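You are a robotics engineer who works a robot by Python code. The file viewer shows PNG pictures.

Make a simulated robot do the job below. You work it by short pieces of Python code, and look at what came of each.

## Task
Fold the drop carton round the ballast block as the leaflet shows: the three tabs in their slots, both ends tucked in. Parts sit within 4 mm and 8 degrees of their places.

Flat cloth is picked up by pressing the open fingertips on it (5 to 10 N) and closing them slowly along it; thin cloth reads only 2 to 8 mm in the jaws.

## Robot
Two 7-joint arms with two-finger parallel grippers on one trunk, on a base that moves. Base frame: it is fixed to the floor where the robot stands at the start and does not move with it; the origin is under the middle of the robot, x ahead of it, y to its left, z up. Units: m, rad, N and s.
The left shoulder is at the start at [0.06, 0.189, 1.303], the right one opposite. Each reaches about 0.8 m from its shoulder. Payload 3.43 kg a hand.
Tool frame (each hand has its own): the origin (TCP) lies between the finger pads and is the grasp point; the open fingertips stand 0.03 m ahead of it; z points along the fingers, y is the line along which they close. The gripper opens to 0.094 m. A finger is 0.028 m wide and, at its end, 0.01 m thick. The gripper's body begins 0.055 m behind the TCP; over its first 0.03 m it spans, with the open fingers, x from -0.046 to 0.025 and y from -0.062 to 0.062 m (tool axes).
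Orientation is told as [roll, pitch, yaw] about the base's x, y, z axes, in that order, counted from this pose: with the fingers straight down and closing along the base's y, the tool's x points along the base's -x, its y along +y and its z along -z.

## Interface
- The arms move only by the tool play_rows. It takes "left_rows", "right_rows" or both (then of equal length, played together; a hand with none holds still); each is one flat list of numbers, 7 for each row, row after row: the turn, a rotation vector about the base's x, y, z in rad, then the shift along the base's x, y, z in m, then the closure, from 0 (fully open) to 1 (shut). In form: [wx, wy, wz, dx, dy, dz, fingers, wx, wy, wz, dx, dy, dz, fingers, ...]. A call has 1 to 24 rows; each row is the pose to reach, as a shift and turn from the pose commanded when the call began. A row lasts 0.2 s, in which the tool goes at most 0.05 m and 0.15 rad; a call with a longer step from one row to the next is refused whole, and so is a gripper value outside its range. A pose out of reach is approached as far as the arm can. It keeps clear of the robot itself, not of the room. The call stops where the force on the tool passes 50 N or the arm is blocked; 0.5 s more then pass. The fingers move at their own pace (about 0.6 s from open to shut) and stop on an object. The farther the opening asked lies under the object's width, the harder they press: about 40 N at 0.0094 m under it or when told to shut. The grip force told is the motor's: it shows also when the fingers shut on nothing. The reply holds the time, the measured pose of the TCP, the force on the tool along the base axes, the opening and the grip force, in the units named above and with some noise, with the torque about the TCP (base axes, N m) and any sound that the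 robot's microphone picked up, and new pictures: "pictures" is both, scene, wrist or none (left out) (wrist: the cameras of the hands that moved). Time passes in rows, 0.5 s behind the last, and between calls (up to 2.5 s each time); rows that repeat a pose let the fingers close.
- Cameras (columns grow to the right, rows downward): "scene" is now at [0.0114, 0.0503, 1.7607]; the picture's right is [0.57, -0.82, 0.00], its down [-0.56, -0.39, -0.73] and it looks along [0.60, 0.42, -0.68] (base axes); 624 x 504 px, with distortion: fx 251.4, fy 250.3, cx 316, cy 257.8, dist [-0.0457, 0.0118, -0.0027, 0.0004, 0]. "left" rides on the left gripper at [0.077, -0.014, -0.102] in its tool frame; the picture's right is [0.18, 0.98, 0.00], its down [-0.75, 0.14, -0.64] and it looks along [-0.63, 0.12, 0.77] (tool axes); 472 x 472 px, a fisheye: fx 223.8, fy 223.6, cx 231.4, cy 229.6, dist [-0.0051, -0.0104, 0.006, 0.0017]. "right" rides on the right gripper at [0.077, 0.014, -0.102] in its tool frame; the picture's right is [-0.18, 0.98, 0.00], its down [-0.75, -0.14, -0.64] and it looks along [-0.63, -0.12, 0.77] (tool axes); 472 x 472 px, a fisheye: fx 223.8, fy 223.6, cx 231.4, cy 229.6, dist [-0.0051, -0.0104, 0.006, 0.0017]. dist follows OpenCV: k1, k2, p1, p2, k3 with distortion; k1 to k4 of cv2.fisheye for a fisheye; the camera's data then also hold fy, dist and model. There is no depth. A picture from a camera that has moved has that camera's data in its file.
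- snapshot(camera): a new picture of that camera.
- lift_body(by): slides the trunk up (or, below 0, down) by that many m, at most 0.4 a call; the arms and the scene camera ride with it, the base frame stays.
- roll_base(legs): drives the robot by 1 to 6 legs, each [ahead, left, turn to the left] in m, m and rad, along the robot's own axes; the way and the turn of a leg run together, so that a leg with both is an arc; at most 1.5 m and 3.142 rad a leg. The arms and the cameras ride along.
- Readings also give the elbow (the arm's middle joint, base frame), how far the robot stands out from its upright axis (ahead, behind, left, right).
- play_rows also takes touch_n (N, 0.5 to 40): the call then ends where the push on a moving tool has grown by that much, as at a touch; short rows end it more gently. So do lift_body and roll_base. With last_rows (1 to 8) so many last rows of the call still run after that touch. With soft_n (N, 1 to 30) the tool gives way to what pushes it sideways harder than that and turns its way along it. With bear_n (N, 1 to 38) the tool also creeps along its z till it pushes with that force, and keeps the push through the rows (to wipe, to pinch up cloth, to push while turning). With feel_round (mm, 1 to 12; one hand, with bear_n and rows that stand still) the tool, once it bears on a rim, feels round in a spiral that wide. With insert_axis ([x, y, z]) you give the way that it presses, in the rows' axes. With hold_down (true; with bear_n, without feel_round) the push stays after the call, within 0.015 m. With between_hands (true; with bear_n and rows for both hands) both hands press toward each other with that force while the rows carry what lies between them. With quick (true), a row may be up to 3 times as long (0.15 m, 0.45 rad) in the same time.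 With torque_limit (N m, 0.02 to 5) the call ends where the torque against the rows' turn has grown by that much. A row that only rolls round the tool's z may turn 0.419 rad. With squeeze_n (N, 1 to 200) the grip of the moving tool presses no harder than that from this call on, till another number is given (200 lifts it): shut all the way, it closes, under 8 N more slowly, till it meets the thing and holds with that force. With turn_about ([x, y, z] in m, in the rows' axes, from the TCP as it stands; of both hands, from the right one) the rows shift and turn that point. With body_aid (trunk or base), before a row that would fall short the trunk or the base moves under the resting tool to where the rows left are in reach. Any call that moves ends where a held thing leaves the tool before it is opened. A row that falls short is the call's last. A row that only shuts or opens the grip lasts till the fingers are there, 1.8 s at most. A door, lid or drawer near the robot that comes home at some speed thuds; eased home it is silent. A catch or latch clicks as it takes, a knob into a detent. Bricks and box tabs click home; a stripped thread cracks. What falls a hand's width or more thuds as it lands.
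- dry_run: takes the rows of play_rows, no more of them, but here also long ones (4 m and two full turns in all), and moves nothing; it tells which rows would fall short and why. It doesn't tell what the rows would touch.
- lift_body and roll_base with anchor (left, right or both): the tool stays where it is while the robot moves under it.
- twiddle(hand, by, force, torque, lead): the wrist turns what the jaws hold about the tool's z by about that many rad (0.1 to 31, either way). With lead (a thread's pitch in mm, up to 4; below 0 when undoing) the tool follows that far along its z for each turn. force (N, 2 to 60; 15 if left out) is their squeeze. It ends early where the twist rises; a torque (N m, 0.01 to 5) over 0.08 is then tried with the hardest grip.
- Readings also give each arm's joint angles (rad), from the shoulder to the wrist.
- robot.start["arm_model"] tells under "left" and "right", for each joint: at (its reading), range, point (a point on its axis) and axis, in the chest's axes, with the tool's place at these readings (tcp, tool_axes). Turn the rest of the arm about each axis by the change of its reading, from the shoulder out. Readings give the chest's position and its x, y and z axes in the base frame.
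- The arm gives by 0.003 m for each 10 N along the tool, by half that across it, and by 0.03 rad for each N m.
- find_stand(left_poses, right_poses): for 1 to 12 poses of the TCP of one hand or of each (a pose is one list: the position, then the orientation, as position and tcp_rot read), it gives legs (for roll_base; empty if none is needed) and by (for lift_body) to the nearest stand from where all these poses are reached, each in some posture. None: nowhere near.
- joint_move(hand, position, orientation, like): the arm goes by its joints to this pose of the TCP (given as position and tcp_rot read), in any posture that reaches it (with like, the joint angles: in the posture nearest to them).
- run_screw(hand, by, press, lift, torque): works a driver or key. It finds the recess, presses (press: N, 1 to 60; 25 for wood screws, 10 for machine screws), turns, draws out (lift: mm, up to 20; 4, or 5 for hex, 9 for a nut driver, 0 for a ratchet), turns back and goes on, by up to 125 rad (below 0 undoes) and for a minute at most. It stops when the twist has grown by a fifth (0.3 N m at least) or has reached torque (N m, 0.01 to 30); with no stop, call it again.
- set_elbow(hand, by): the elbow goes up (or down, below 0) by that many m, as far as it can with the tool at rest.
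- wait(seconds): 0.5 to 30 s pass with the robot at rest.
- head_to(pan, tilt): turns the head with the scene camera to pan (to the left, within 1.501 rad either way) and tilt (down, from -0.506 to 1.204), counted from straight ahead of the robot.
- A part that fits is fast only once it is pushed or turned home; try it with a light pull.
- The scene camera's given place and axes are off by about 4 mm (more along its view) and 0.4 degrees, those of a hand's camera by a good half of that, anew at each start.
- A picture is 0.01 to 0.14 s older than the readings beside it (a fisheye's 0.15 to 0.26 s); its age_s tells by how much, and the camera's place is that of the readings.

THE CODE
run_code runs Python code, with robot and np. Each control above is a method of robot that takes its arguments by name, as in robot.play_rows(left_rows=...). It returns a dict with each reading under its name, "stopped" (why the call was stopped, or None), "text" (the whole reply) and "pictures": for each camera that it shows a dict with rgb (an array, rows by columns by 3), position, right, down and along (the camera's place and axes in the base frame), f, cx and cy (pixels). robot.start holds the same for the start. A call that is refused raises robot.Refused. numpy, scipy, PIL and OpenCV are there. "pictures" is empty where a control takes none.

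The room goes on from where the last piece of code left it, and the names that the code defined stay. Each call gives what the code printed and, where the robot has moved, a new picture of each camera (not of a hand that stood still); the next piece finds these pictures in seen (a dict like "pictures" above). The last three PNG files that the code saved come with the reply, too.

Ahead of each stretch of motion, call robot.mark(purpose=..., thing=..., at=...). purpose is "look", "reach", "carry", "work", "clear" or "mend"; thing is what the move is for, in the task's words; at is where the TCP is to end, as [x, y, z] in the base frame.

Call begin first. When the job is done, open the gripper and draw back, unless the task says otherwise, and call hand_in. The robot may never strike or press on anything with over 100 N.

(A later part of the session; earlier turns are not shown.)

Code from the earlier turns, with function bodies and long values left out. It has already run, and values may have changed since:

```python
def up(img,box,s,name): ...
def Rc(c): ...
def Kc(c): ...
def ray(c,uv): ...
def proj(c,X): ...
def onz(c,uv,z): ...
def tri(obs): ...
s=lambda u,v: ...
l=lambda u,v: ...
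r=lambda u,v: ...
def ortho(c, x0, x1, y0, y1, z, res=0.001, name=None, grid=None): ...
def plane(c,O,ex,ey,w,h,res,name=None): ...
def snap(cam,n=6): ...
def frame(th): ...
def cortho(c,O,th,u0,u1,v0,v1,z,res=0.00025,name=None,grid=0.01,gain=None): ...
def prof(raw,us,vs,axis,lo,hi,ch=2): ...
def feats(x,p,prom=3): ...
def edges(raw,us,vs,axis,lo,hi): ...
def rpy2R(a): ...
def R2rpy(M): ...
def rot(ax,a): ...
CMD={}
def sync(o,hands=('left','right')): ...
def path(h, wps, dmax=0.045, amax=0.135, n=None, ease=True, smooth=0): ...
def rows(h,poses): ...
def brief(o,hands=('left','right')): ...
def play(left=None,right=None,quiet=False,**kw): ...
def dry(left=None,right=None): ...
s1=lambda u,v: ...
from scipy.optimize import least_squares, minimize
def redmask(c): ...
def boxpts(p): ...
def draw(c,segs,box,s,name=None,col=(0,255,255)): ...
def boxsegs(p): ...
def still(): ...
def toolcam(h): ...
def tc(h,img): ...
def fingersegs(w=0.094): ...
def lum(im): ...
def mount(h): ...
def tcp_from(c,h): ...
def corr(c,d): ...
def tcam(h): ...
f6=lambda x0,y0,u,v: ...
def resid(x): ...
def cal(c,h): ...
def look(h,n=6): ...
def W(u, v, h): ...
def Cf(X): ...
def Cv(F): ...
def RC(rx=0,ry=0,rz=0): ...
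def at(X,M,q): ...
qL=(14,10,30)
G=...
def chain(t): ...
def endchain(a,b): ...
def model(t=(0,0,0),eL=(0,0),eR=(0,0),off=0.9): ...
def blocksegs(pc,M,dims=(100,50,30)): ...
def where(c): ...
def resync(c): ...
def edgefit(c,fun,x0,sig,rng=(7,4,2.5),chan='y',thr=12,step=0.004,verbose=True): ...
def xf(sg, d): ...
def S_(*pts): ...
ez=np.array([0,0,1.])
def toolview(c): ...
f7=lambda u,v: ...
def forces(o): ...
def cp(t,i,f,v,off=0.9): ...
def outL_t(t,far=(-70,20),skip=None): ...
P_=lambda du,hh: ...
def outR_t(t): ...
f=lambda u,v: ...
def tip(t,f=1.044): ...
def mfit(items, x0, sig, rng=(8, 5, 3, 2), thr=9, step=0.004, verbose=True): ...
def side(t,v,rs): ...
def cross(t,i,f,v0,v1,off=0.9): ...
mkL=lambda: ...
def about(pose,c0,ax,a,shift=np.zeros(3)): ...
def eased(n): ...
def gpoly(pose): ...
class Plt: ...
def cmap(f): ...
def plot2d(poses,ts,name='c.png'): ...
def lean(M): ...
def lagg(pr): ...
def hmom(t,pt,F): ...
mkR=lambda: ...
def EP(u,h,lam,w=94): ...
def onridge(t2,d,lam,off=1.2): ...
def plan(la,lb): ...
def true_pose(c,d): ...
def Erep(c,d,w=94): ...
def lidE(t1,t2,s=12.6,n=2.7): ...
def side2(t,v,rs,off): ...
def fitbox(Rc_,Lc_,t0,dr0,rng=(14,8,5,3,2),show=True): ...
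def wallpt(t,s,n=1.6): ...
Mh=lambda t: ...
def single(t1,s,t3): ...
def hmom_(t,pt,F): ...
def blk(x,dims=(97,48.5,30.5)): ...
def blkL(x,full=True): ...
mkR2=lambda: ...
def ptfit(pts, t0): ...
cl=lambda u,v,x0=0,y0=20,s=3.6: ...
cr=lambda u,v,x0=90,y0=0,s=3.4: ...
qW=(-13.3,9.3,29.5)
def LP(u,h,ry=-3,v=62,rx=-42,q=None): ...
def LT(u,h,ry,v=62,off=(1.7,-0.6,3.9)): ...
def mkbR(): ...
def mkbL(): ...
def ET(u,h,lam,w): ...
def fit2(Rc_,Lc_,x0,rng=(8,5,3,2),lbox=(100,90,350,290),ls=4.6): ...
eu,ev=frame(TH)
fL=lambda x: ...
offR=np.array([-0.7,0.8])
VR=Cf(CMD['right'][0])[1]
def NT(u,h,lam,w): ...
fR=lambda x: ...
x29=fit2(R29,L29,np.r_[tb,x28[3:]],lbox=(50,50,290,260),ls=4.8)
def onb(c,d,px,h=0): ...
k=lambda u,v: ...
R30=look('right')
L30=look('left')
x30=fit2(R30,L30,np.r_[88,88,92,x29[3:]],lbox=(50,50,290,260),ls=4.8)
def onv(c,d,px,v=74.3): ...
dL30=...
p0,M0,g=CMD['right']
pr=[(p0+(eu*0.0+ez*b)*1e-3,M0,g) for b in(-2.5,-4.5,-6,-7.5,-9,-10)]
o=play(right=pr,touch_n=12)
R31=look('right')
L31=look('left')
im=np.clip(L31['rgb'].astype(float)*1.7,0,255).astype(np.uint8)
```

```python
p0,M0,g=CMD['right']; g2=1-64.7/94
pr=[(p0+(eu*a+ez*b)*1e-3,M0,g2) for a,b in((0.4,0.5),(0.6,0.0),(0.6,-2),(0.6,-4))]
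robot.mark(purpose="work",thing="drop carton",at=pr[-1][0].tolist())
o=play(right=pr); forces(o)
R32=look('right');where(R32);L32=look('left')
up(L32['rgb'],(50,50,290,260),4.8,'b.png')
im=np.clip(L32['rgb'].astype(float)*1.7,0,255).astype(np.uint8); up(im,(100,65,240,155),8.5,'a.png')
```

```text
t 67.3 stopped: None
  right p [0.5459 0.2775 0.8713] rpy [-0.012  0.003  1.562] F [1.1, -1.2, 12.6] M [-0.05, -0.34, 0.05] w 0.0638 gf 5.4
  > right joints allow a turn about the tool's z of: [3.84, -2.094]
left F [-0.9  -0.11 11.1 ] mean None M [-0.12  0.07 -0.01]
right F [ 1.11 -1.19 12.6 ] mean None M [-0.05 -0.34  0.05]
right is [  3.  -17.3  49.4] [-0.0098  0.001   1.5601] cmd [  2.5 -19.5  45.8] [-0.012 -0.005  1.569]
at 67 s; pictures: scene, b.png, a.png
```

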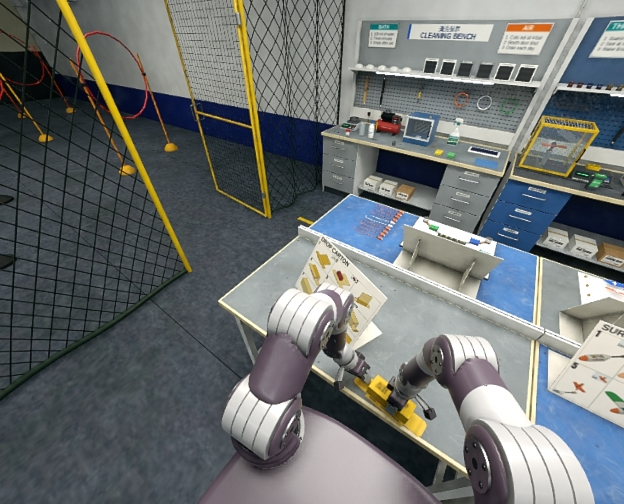

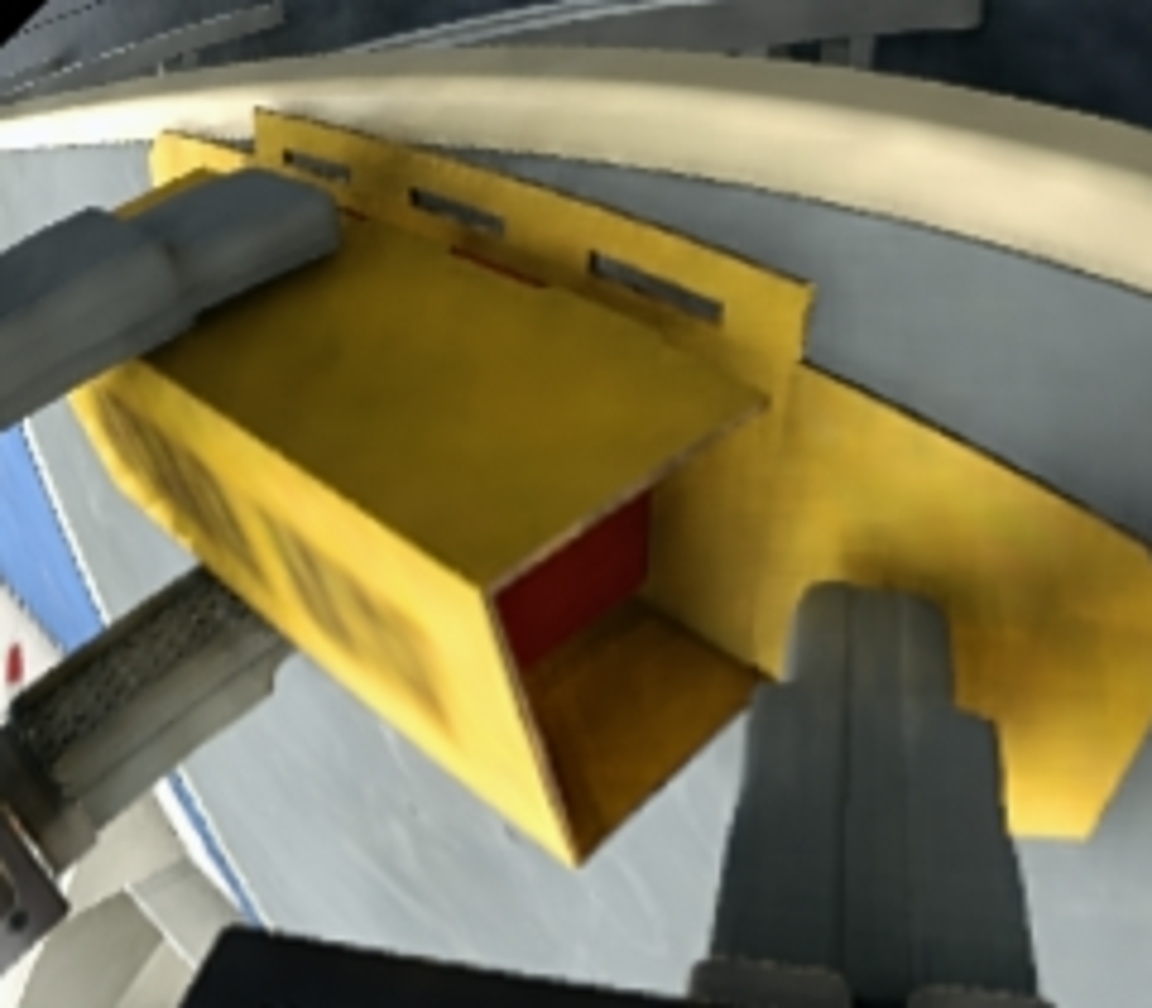

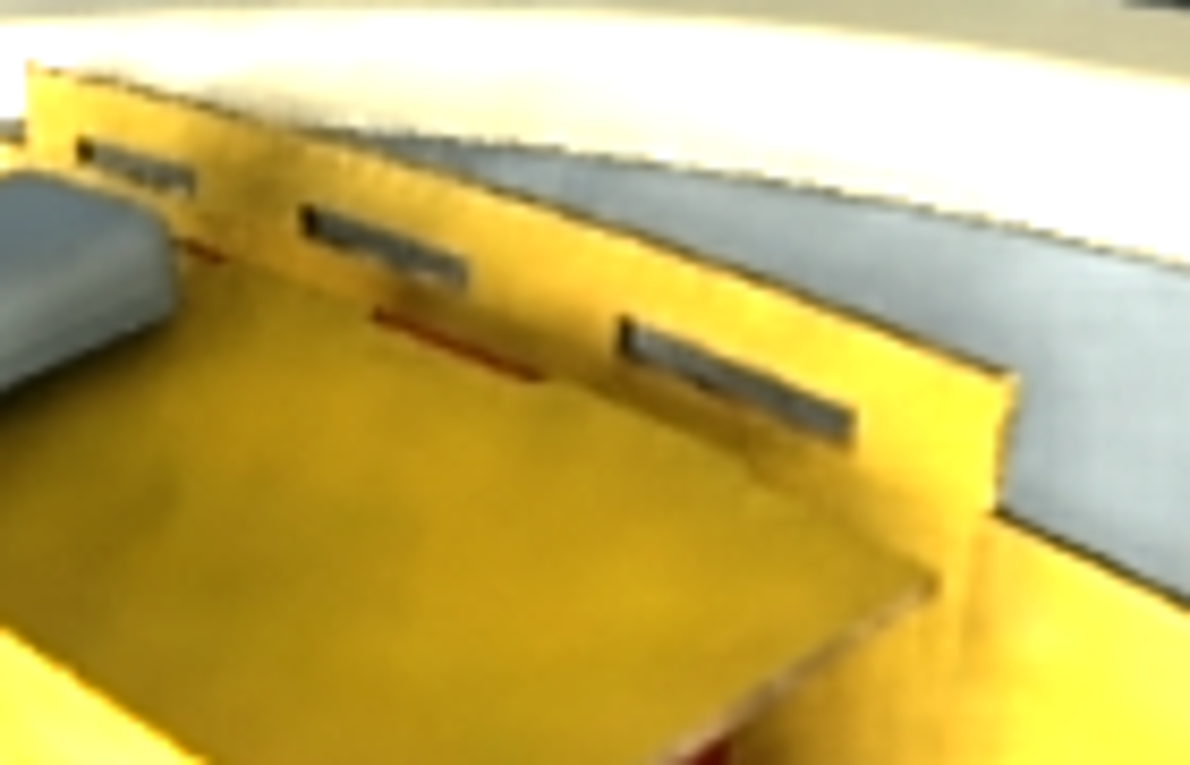

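```python
import inspect
cL=look('left'); cR=look('right'); 
where(cL); where(cR)
up(cL['rgb'],(50,50,290,260),4.8,'a.png')
up(cR['rgb'],(0,0,472,472),2.2,'b.png')
s=robot.snapshot(camera='scene')
print(s.keys() if hasattr(s,'keys') else s)
im=s['pictures']['scene']['rgb'] if 'pictures' in s else s['rgb']
up(im,(312,180,624,440),3.5,'c.png')
print(G, VR, qW, qL, offR)
```

```text
left is [  1.2 108.1  30.2] [-0.5749 -0.2241  0.1423] cmd [ -0.1 106.7  28.8] [-0.575 -0.224  0.142]
right is [  3.  -17.3  49.4] [-0.0098  0.001   1.5601] cmd [  2.5 -19.5  45.8] [-0.012 -0.005  1.569]
dict_keys(['stopped', 'text', 'taken', 'pictures'])
{'u1': 30.5, 'L1': 46.0, 'L2': 59.2, 'L3': 45.3, 'tab': 2.0, 'hw': 74.3, 'vb': 70.2, 'Lf': 42.3, 'Lt': 18.7, 'uf0': -27.0, 'uf1': 29.0, 'ul': -37.8, 'us': -28.8, 'hz': -0.9} -19.78871612901337 (-13.3, 9.3, 29.5) (14, 10, 30) [-0.7  0.8]
at 67 s; pictures: a.png, b.png, c.png
```

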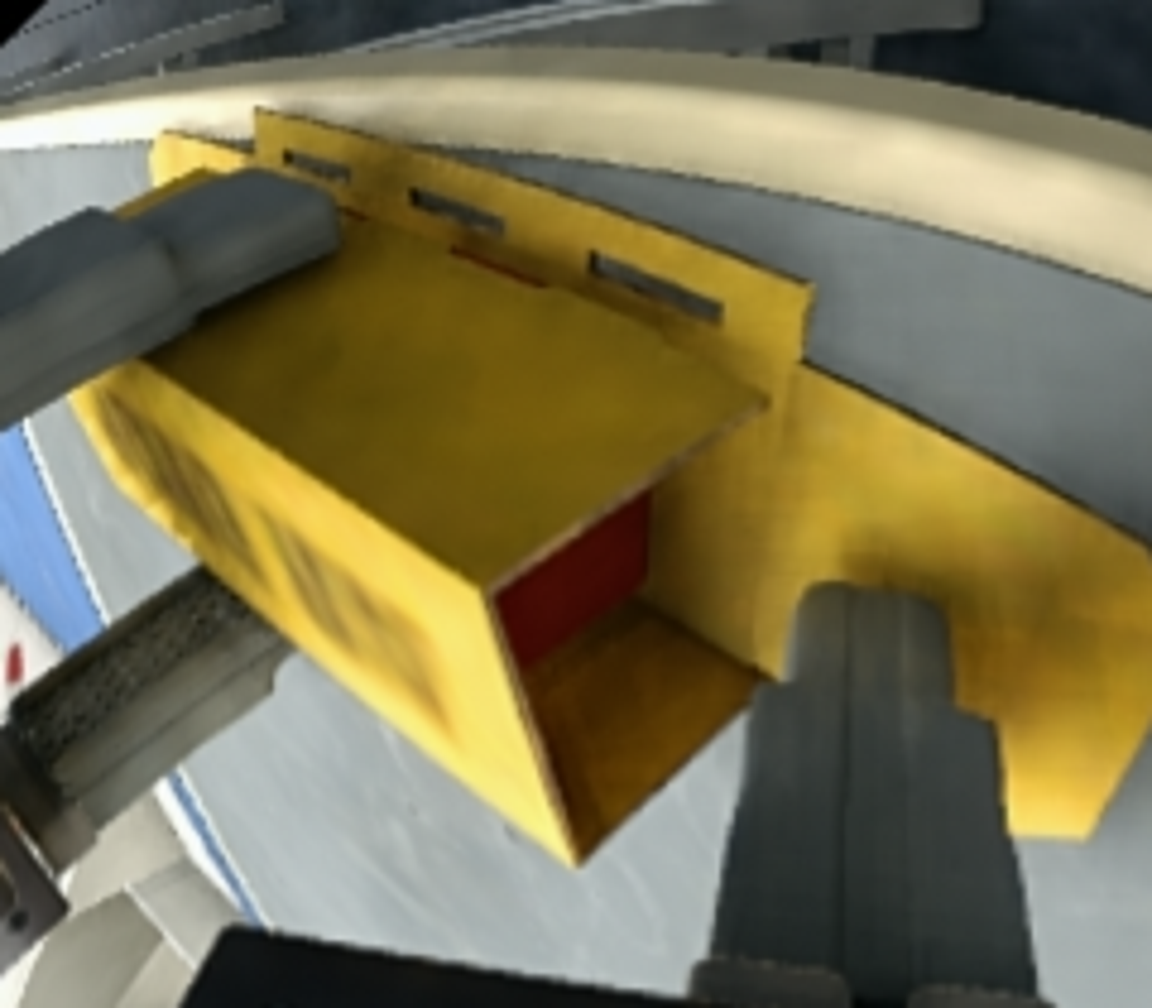

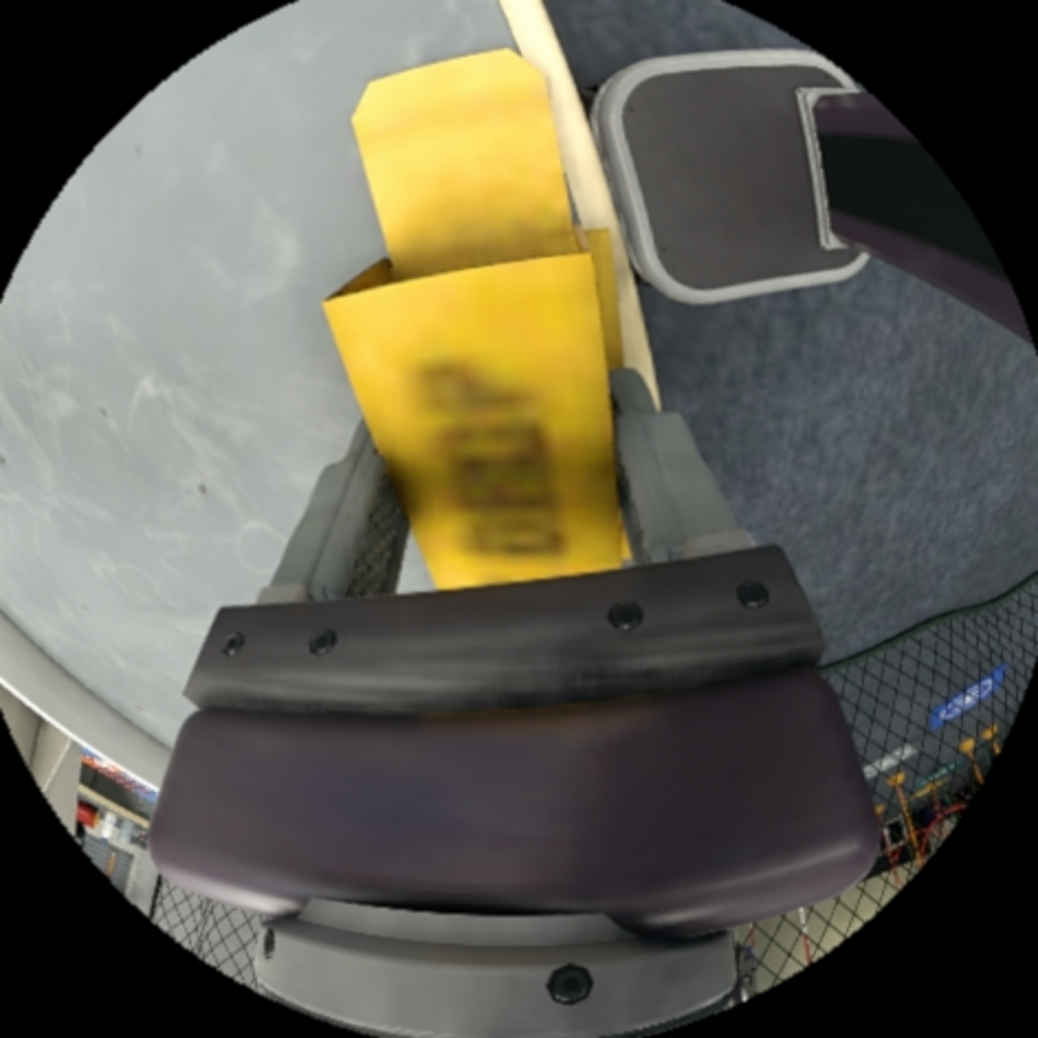

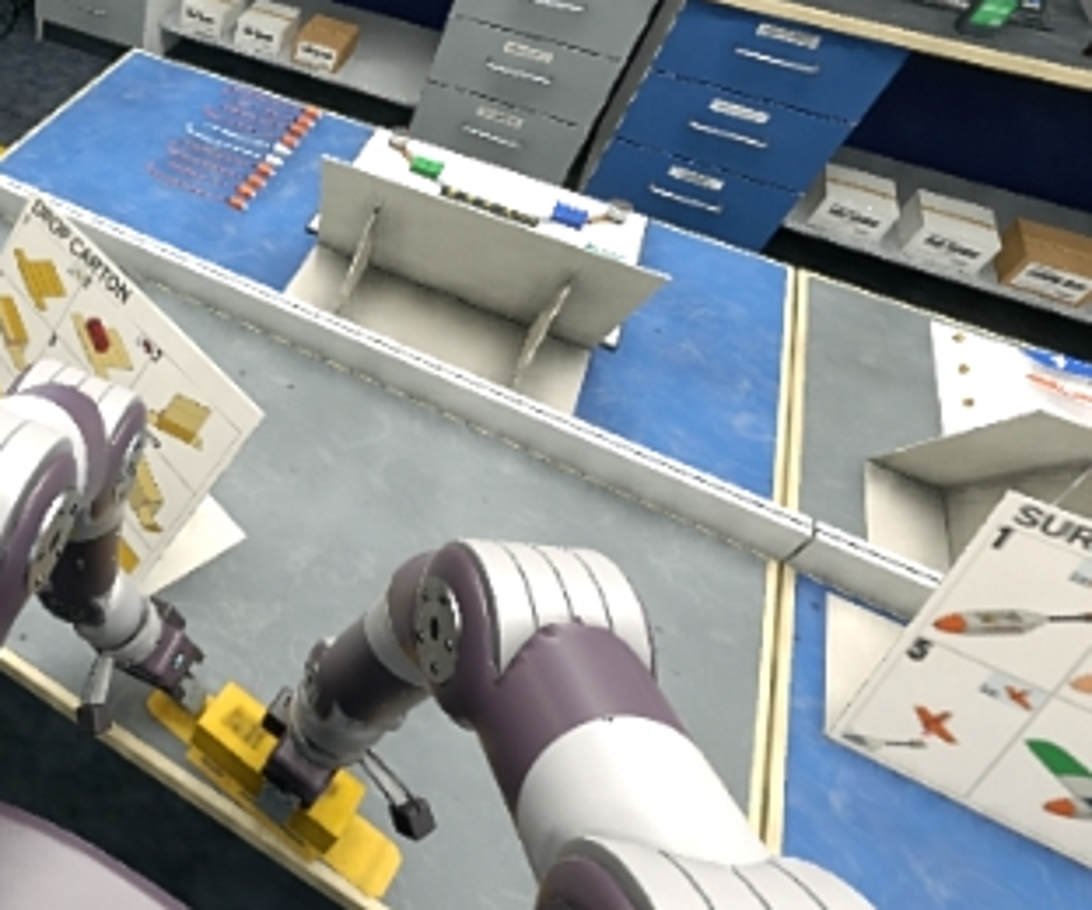

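```python
print(dL30, x30)
pts=np.array([k(768,403),k(487,592),k(577,866),k(768,681)])
print(onv(cL,dL30,pts))
draw(cL,xf(model((86,84,95)),dL30),(50,50,290,260),4.8,'a.png')
```

```text
[-0.7005  0.3433 -1.3291  0.0029  0.7832 -0.0372] [86.8025 86.569  91.9481 -1.1652 -0.0417  0.0435  0.4821 -0.4654  0.0844 -0.704   0.2291 -1.3054 -0.168   0.7567 -0.2112]
[[-27.9  11. ]
 [-26.1  54.5]
 [ 33.3  45.6]
 [ 29.6   1.4]]
at 67 s; pictures: a.png
```

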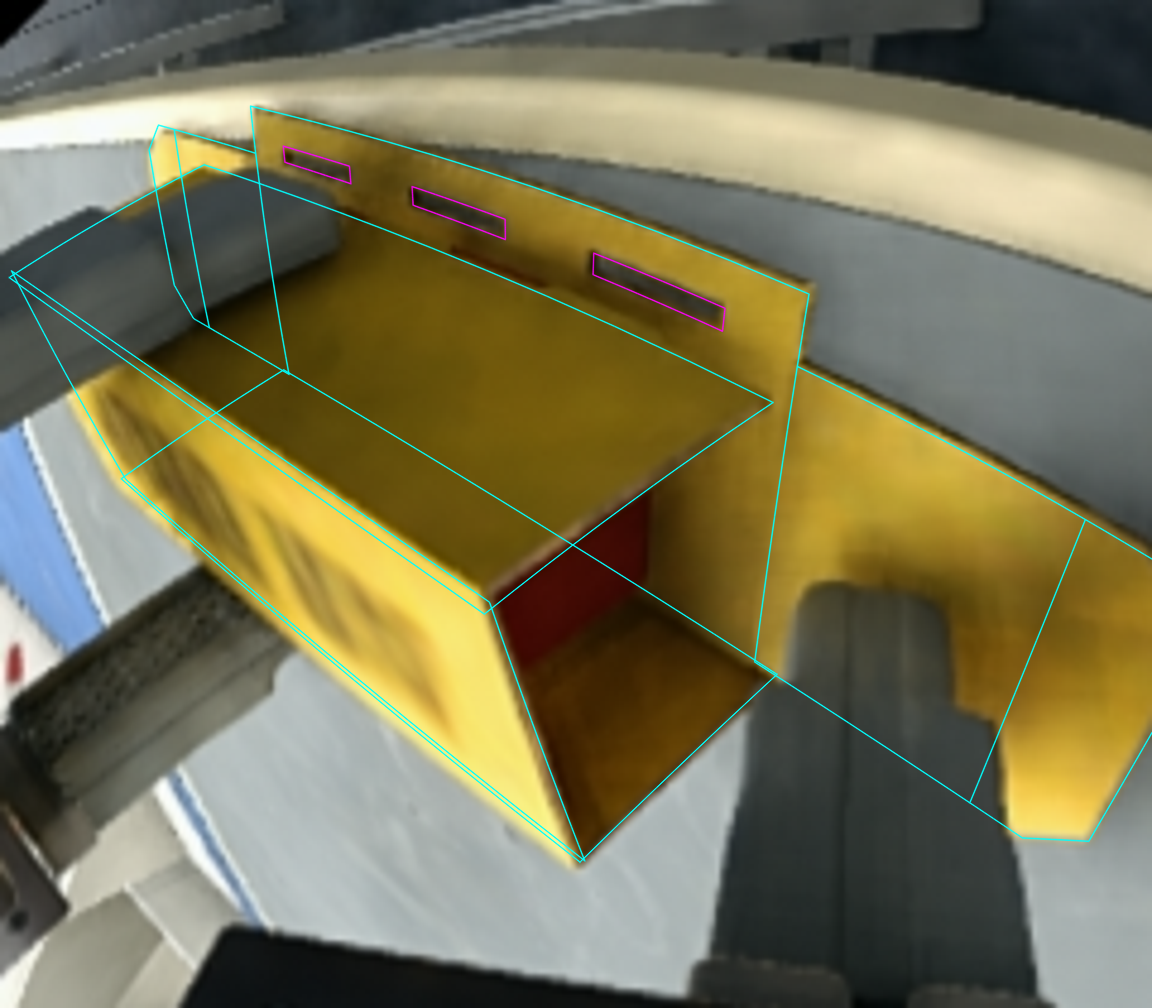

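```python
resync(cL); CMD['left'][0]=CMD['left'][0]+CMD['left'][1][:,2]*0.0025
ML=RC(-36,-12)
def LQ(u,v,h,M=None): 
    M=ML if M is None else M
    return (at(W(u,v,h),M,qL),M,1.0)
pl=path('left',[LQ(-10,106,20,RC(-33,-14)),LQ(-18,102,54),LQ(-21,84,66),LQ(-21,60,58)],dmax=0.02,smooth=1)
p0,M0,g0=CMD['right']
pr=[(p0+(ez*0.002-eu*0.0005)*x,M0,g0) for x in eased(len(pl))]
print(len(pl)); 
for p,M,g in pl: print(Cf(p+M@np.array(qL)*1e-3).round(1),Cf(p+M@np.array([14,-10,30])*1e-3).round(1))
print(dry(left=pl,right=pr))
```

```text
8
[ -5.5 100.4   2.3] [-5.4 83.4 13. ]
[ -8.6 103.2  14.6] [-8.5 86.4 25.5]
[-12.5 104.1  30.5] [-12.5  87.5  41.7]
[-16.3 100.9  46.2] [-16.3  84.6  57.8]
[-19.1  92.3  57.7] [-19.1  76.1  69.5]
[-20.6  79.3  62. ] [-20.6  63.1  73.8]
[-21.   67.3  60.4] [-21.   51.1  72.2]
[-21.  60.  58.] [-21.   43.8  69.8]
every row is in reach
None
at 67 s; pictures: scene
```

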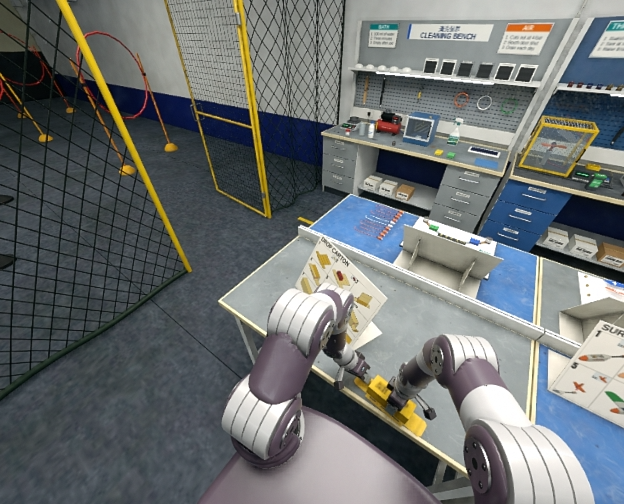

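```python
robot.mark(purpose='reach',thing='drop carton',at=[float(x) for x in pl[-1][0]])
o=play(left=pl,right=pr); forces(o)
cL=look('left'); cR=look('right'); where(cL); where(cR)
p,M=tcp_from(cL['raw'],'left'); print('corner',Cf(p+M@np.array(qL)*1e-3))
draw(cL,xf(model((86,84,95)),dL30),(80,120,340,340),4.4,'a.png')
```

```text
t 69.3 stopped: None
  left p [0.528  0.3687 0.9099] rpy [-0.633 -0.172  0.113] F [0.4, 1.4, 1.6] M [0.02, -0.03, -0.06] w 0.0002 gf 28.4
  right p [0.5424 0.2768 0.8711] rpy [-0.003  0.006  1.561] F [-0.7, -2.6, 5.8] M [-0.05, -0.21, -0.02] w 0.0649 gf 2.0
  > left joints allow a turn about the tool's z of: [1.571, -5.061]
  > right joints allow a turn about the tool's z of: [3.84, -2.094]
left F [0.39 1.4  1.6 ] mean None M [ 0.02 -0.03 -0.06]
right F [-0.68 -2.61  5.8 ] mean None M [-0.05 -0.21 -0.02]
left is [-14.6  72.4  88.1] [-0.6331 -0.1702  0.1136] cmd [-13.5  70.9  90. ] [-0.6389 -0.169   0.1168]
right is [  2.3 -18.4  48.3] [-0.0026  0.0067  1.5612] cmd [  2.  -19.5  47.8] [-0.012 -0.005  1.569]
corner [-22.0931  61.7018  56.1088]
at 69 s; pictures: scene, left, a.png
```

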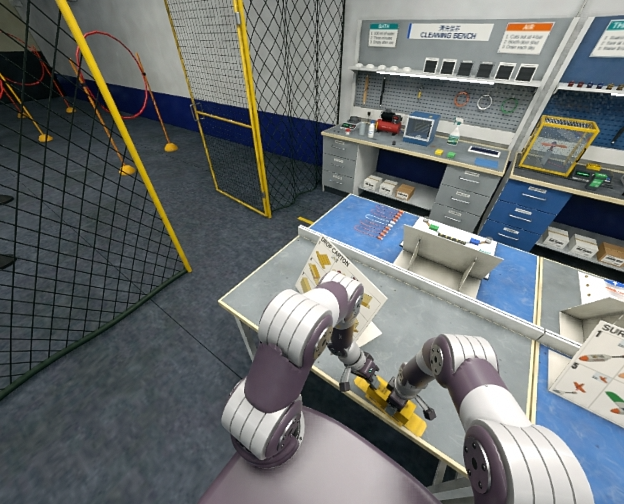

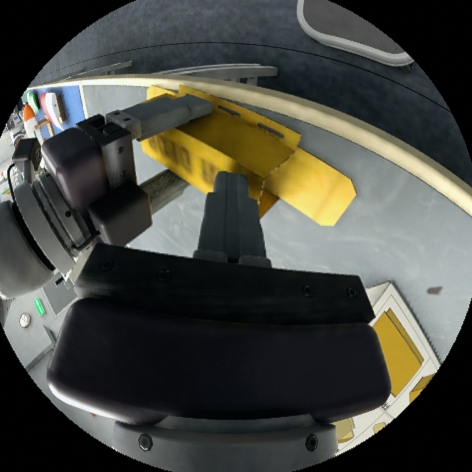

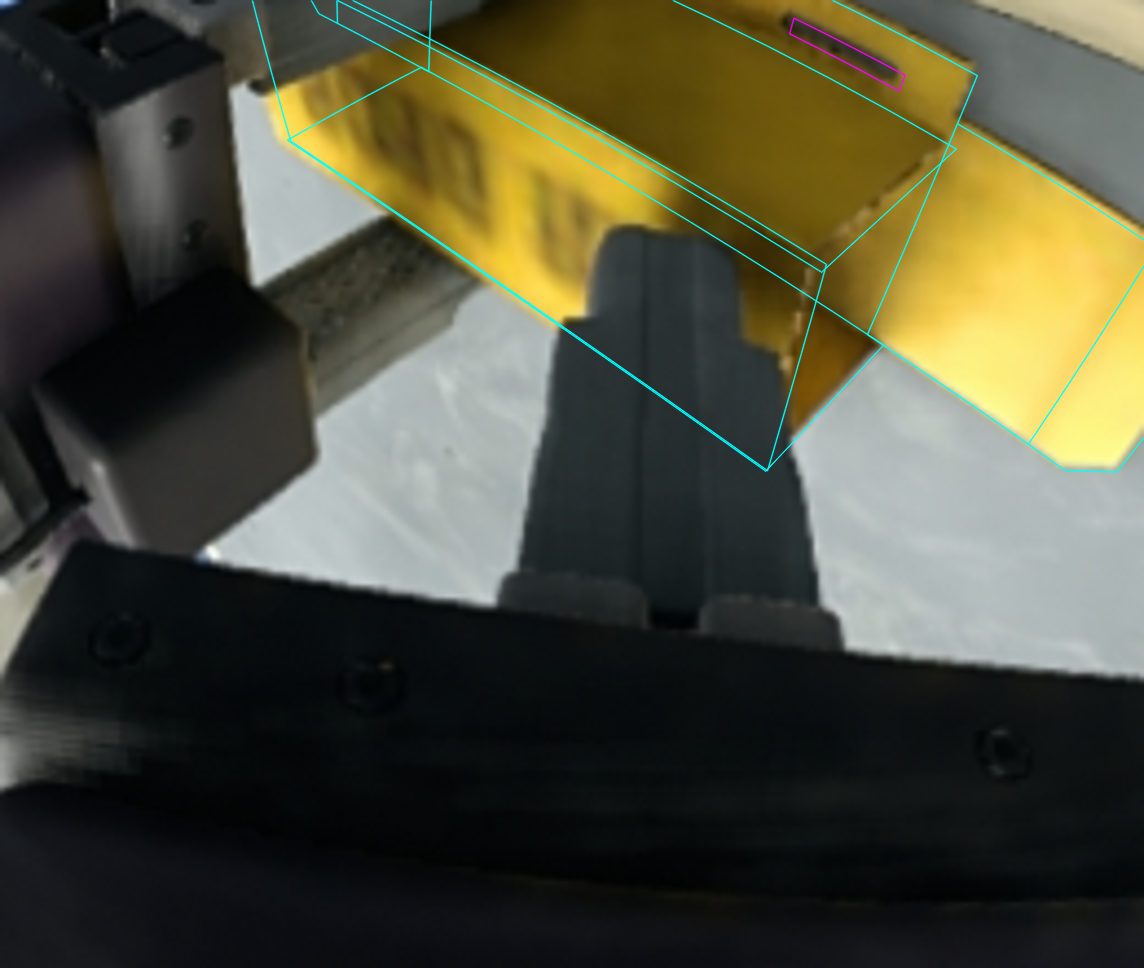

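```python
cL=look('left',10)
draw(cL,xf(model((86,84,95)),dL30),(190,85,330,225),8,'a.png')
g=cL['rgb'].astype(float); g=np.clip((g/255)**0.7*255*1.15,0,255).astype(np.uint8)
up(g,(190,85,330,225),8,'b.png')
```

```text
at 69 s; pictures: a.png, b.png
```

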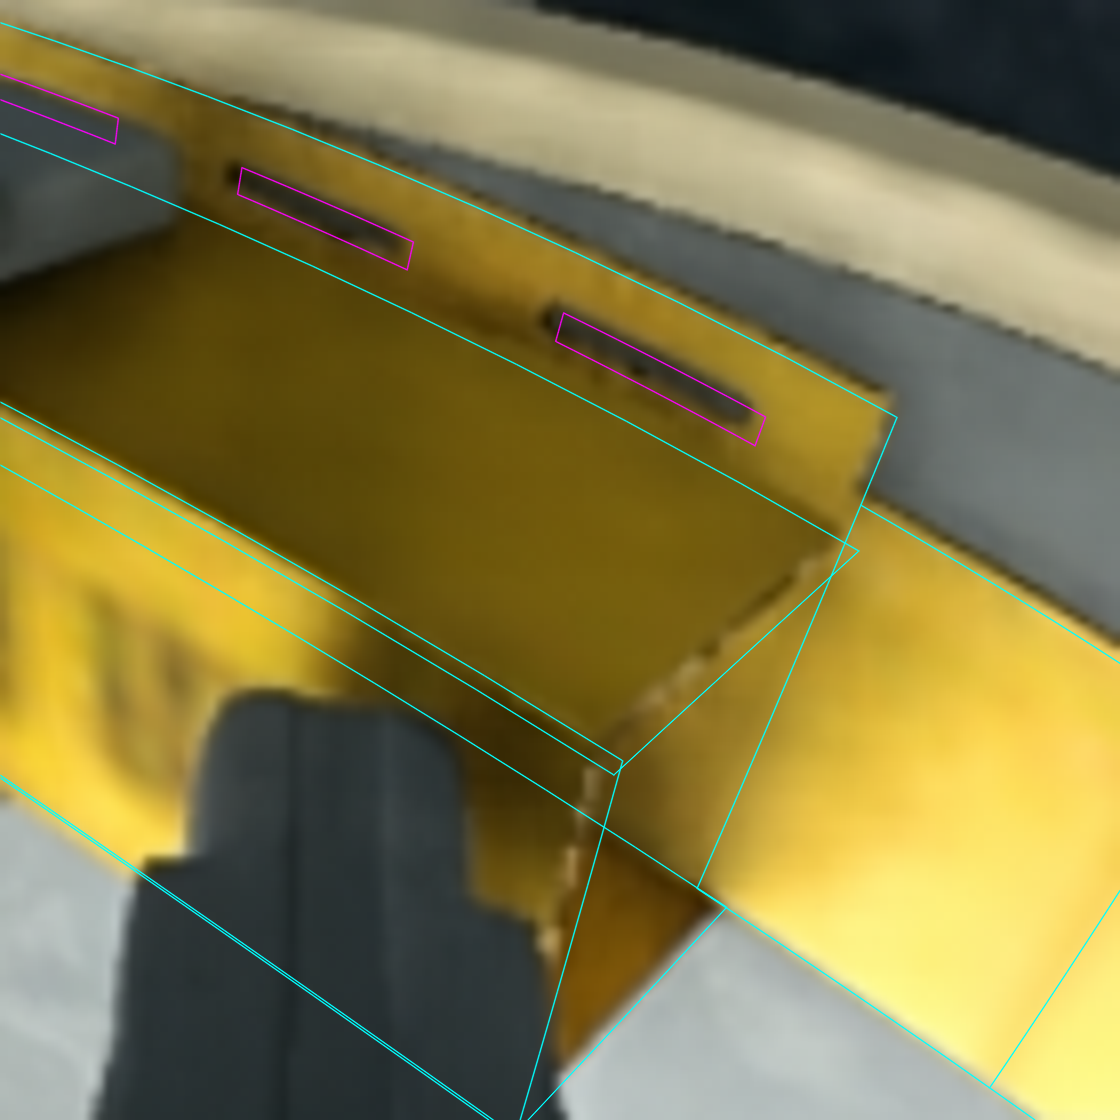

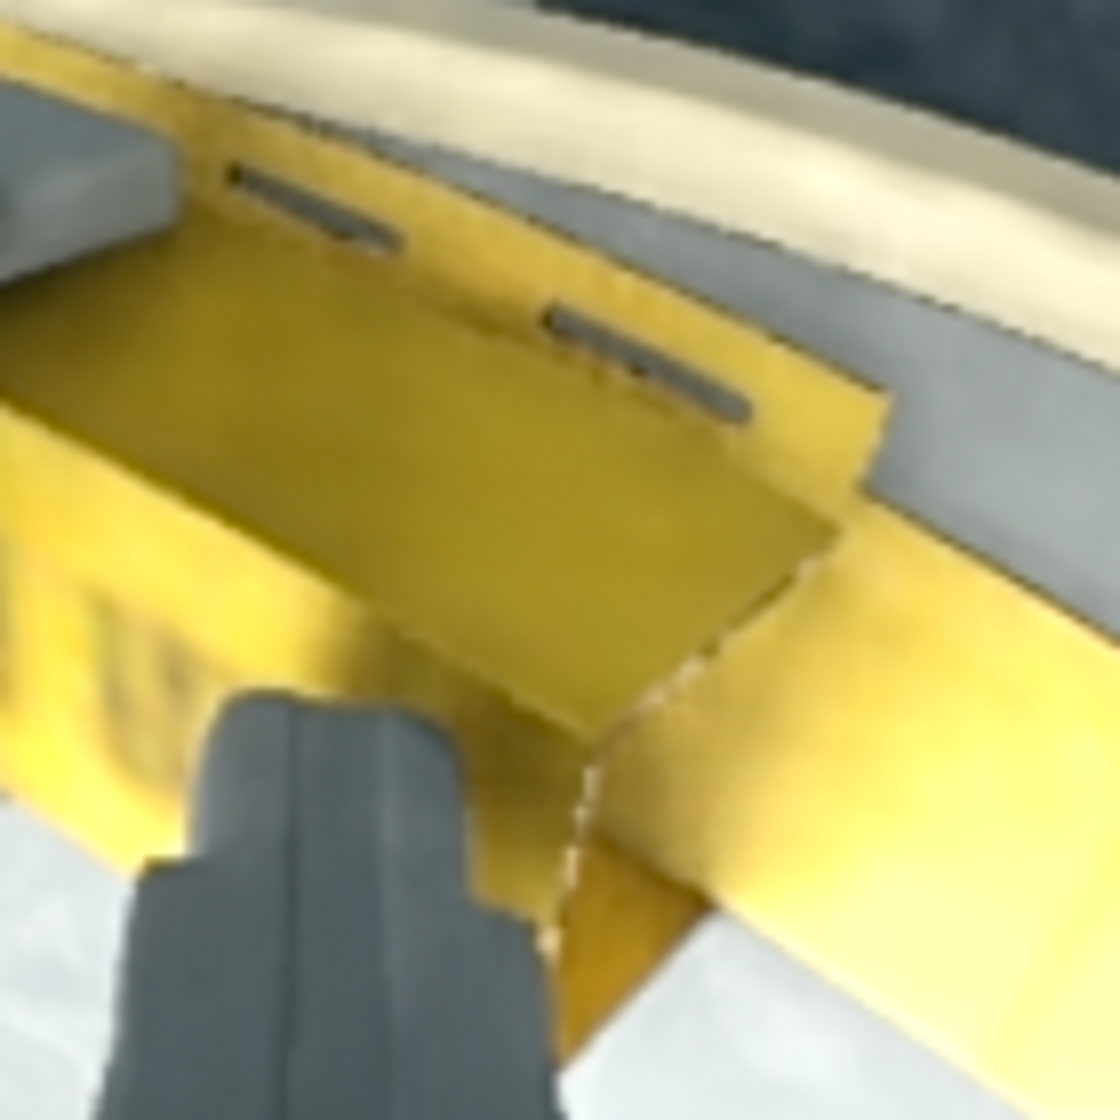

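```python
def fitd(c,prs,d0=np.zeros(6),sg=(3,3,1.5,0.6,0.6,1.0),sp=0.4):
    # prs: list of ((u,v,h), pixel)
    d0=np.array(d0,float)
    def f(d):
        r=[(proj(c,xf([(W(*P),W(*P))],d)[0][0])[0]-np.array(px))/sp for P,px in prs]
        return np.r_[np.concatenate(r),(d-d0)/np.array(sg)]
    so=least_squares(f,d0); print('d',so.x.round(2),'res',(so.fun[:-6]*sp).round(1)); return so.x
k2=lambda u,v:cl(u,v,190,85,8)
k3=lambda u,v:cl(u,v,80,120,4.4)
prs=[((-37.8,70.2,0),k2(893,395)),((-28.7,57.5,-0.3),k2(750,415)),((-28.7,32.5,-0.3),k2(543,315)),((-28.7,12.5,-0.3),k2(402,245)),((-28.7,-12.5,-0.3),k2(227,173)),((-27,70.2,0),k2(858,490))]
dL=fitd(cL,prs,dL30)
print(onv(cL,dL,np.array([k2(843,532),k2(597,752)])))
draw(cL,xf(model((86,83,95)),dL),(130,75,370,245),4.8,'a.png')
```

```text
d [-1.96 -0.02  0.44 -0.03  0.82  0.76] res [-0.4  0.3  0.4 -0.   0.8 -0.2 -0.4  0.   0.   0.1 -0.4 -0.3]
[[-29.1  13.6]
 [-25.2  56.9]]
at 69 s; pictures: a.png
```

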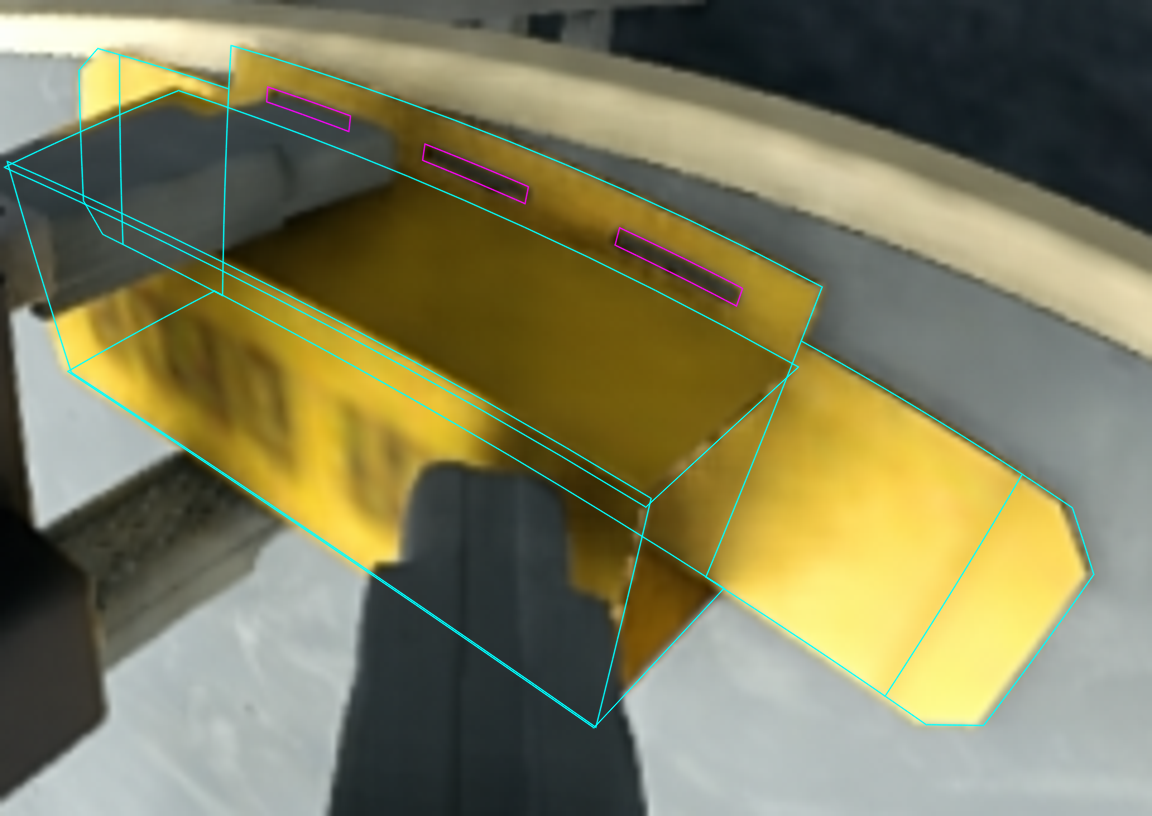

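```python
p0,M0,g0=CMD['left']
pl=[(p0+(-ez*0.016-eu*0.0008)*x,M0,1.0) for x in np.interp(np.arange(1,11),[0,4,10],[0,0.55,1])]
robot.mark(purpose='work',thing='drop carton',at=[float(x) for x in pl[-1][0]])
o=play(left=pl,touch_n=10); forces(o); print(o['text'][-900:])
cL=look('left',10); where(cL)
p,M=tcp_from(cL['raw'],'left'); print('corner',Cf(p+M@np.array(qL)*1e-3))
draw(cL,xf(model((87,90,93)),dL),(130,75,370,245),4.8,'a.png')
g=cL['rgb'].astype(float); g=np.clip((g/255)**0.7*255*1.15,0,255).astype(np.uint8)
up(g,(190,85,330,225),8,'b.png')
```

```text
t 71.6 stopped: None
  left p [0.5278 0.3681 0.8978] rpy [-0.635 -0.17   0.113] F [-0.5, 1.7, 8.0] M [-0.06, 0.1, -0.06] w 0.0002 gf 28.6
  > left joints allow a turn about the tool's z of: [1.571, -5.061]
  > heard: click, click, click
left F [-0.51  1.7   8.  ] mean None M [-0.06  0.1  -0.06]
right F [-1.49 -0.81  4.7 ] mean None M [-0.04 -0.19  0.02]
]
left_force: [-0.5, 1.7, 8.0]
left_moment: [-0.06, 0.1, -0.06]
left_width: 0.0002
left_gripper_force: 28.6
left_joint angles: [0.042, 0.756, 1.136, 1.211, 1.688, 0.649, -1.794]
left_elbow: [0.4415, 0.4758, 1.3316]
right_position: [0.5424, 0.2768, 0.8711]
right_tcp_rot: [-0.002, 0.001, 1.563]
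right_force: [-1.5, -0.8, 4.7]
right_moment: [-0.04, -0.19, 0.02]
right_width: 0.0645
right_gripper_force: 1.1
right_joint angles: [-0.499, 0.97, 0.703, 1.292, -0.007, 0.173, -0.925]
right_elbow: [0.4732, 0.2304, 1.3382]
left joints allow a turn about the tool's z of: [1.571, -5.061]
trunk travel left (down, up): [-0.869, 0.121]
robot x, y, heading: [0.1611, 0.2374, 0.132]
stands out: [0.434, 0.264, 0.258, 0.277]
chest position: [0.1641, 0.2407, 1.2977]
chest axes: [[0.9913, 0.1318, -0.0008], [-0.1318, 0.9913, -0.0007], [0.0006, 0.0008, 1.0]]
head pan, tilt: [0.613, 0.747]
heard: click, click, click
left is [-14.6  71.8  76.3] [-0.6383 -0.168   0.1152] cmd [-14.3  70.9  74. ] [-0.6389 -0.169   0.1168]
corner [-22.1272  60.992   44.3239]
at 72 s; pictures: scene, left, a.png, b.png
```

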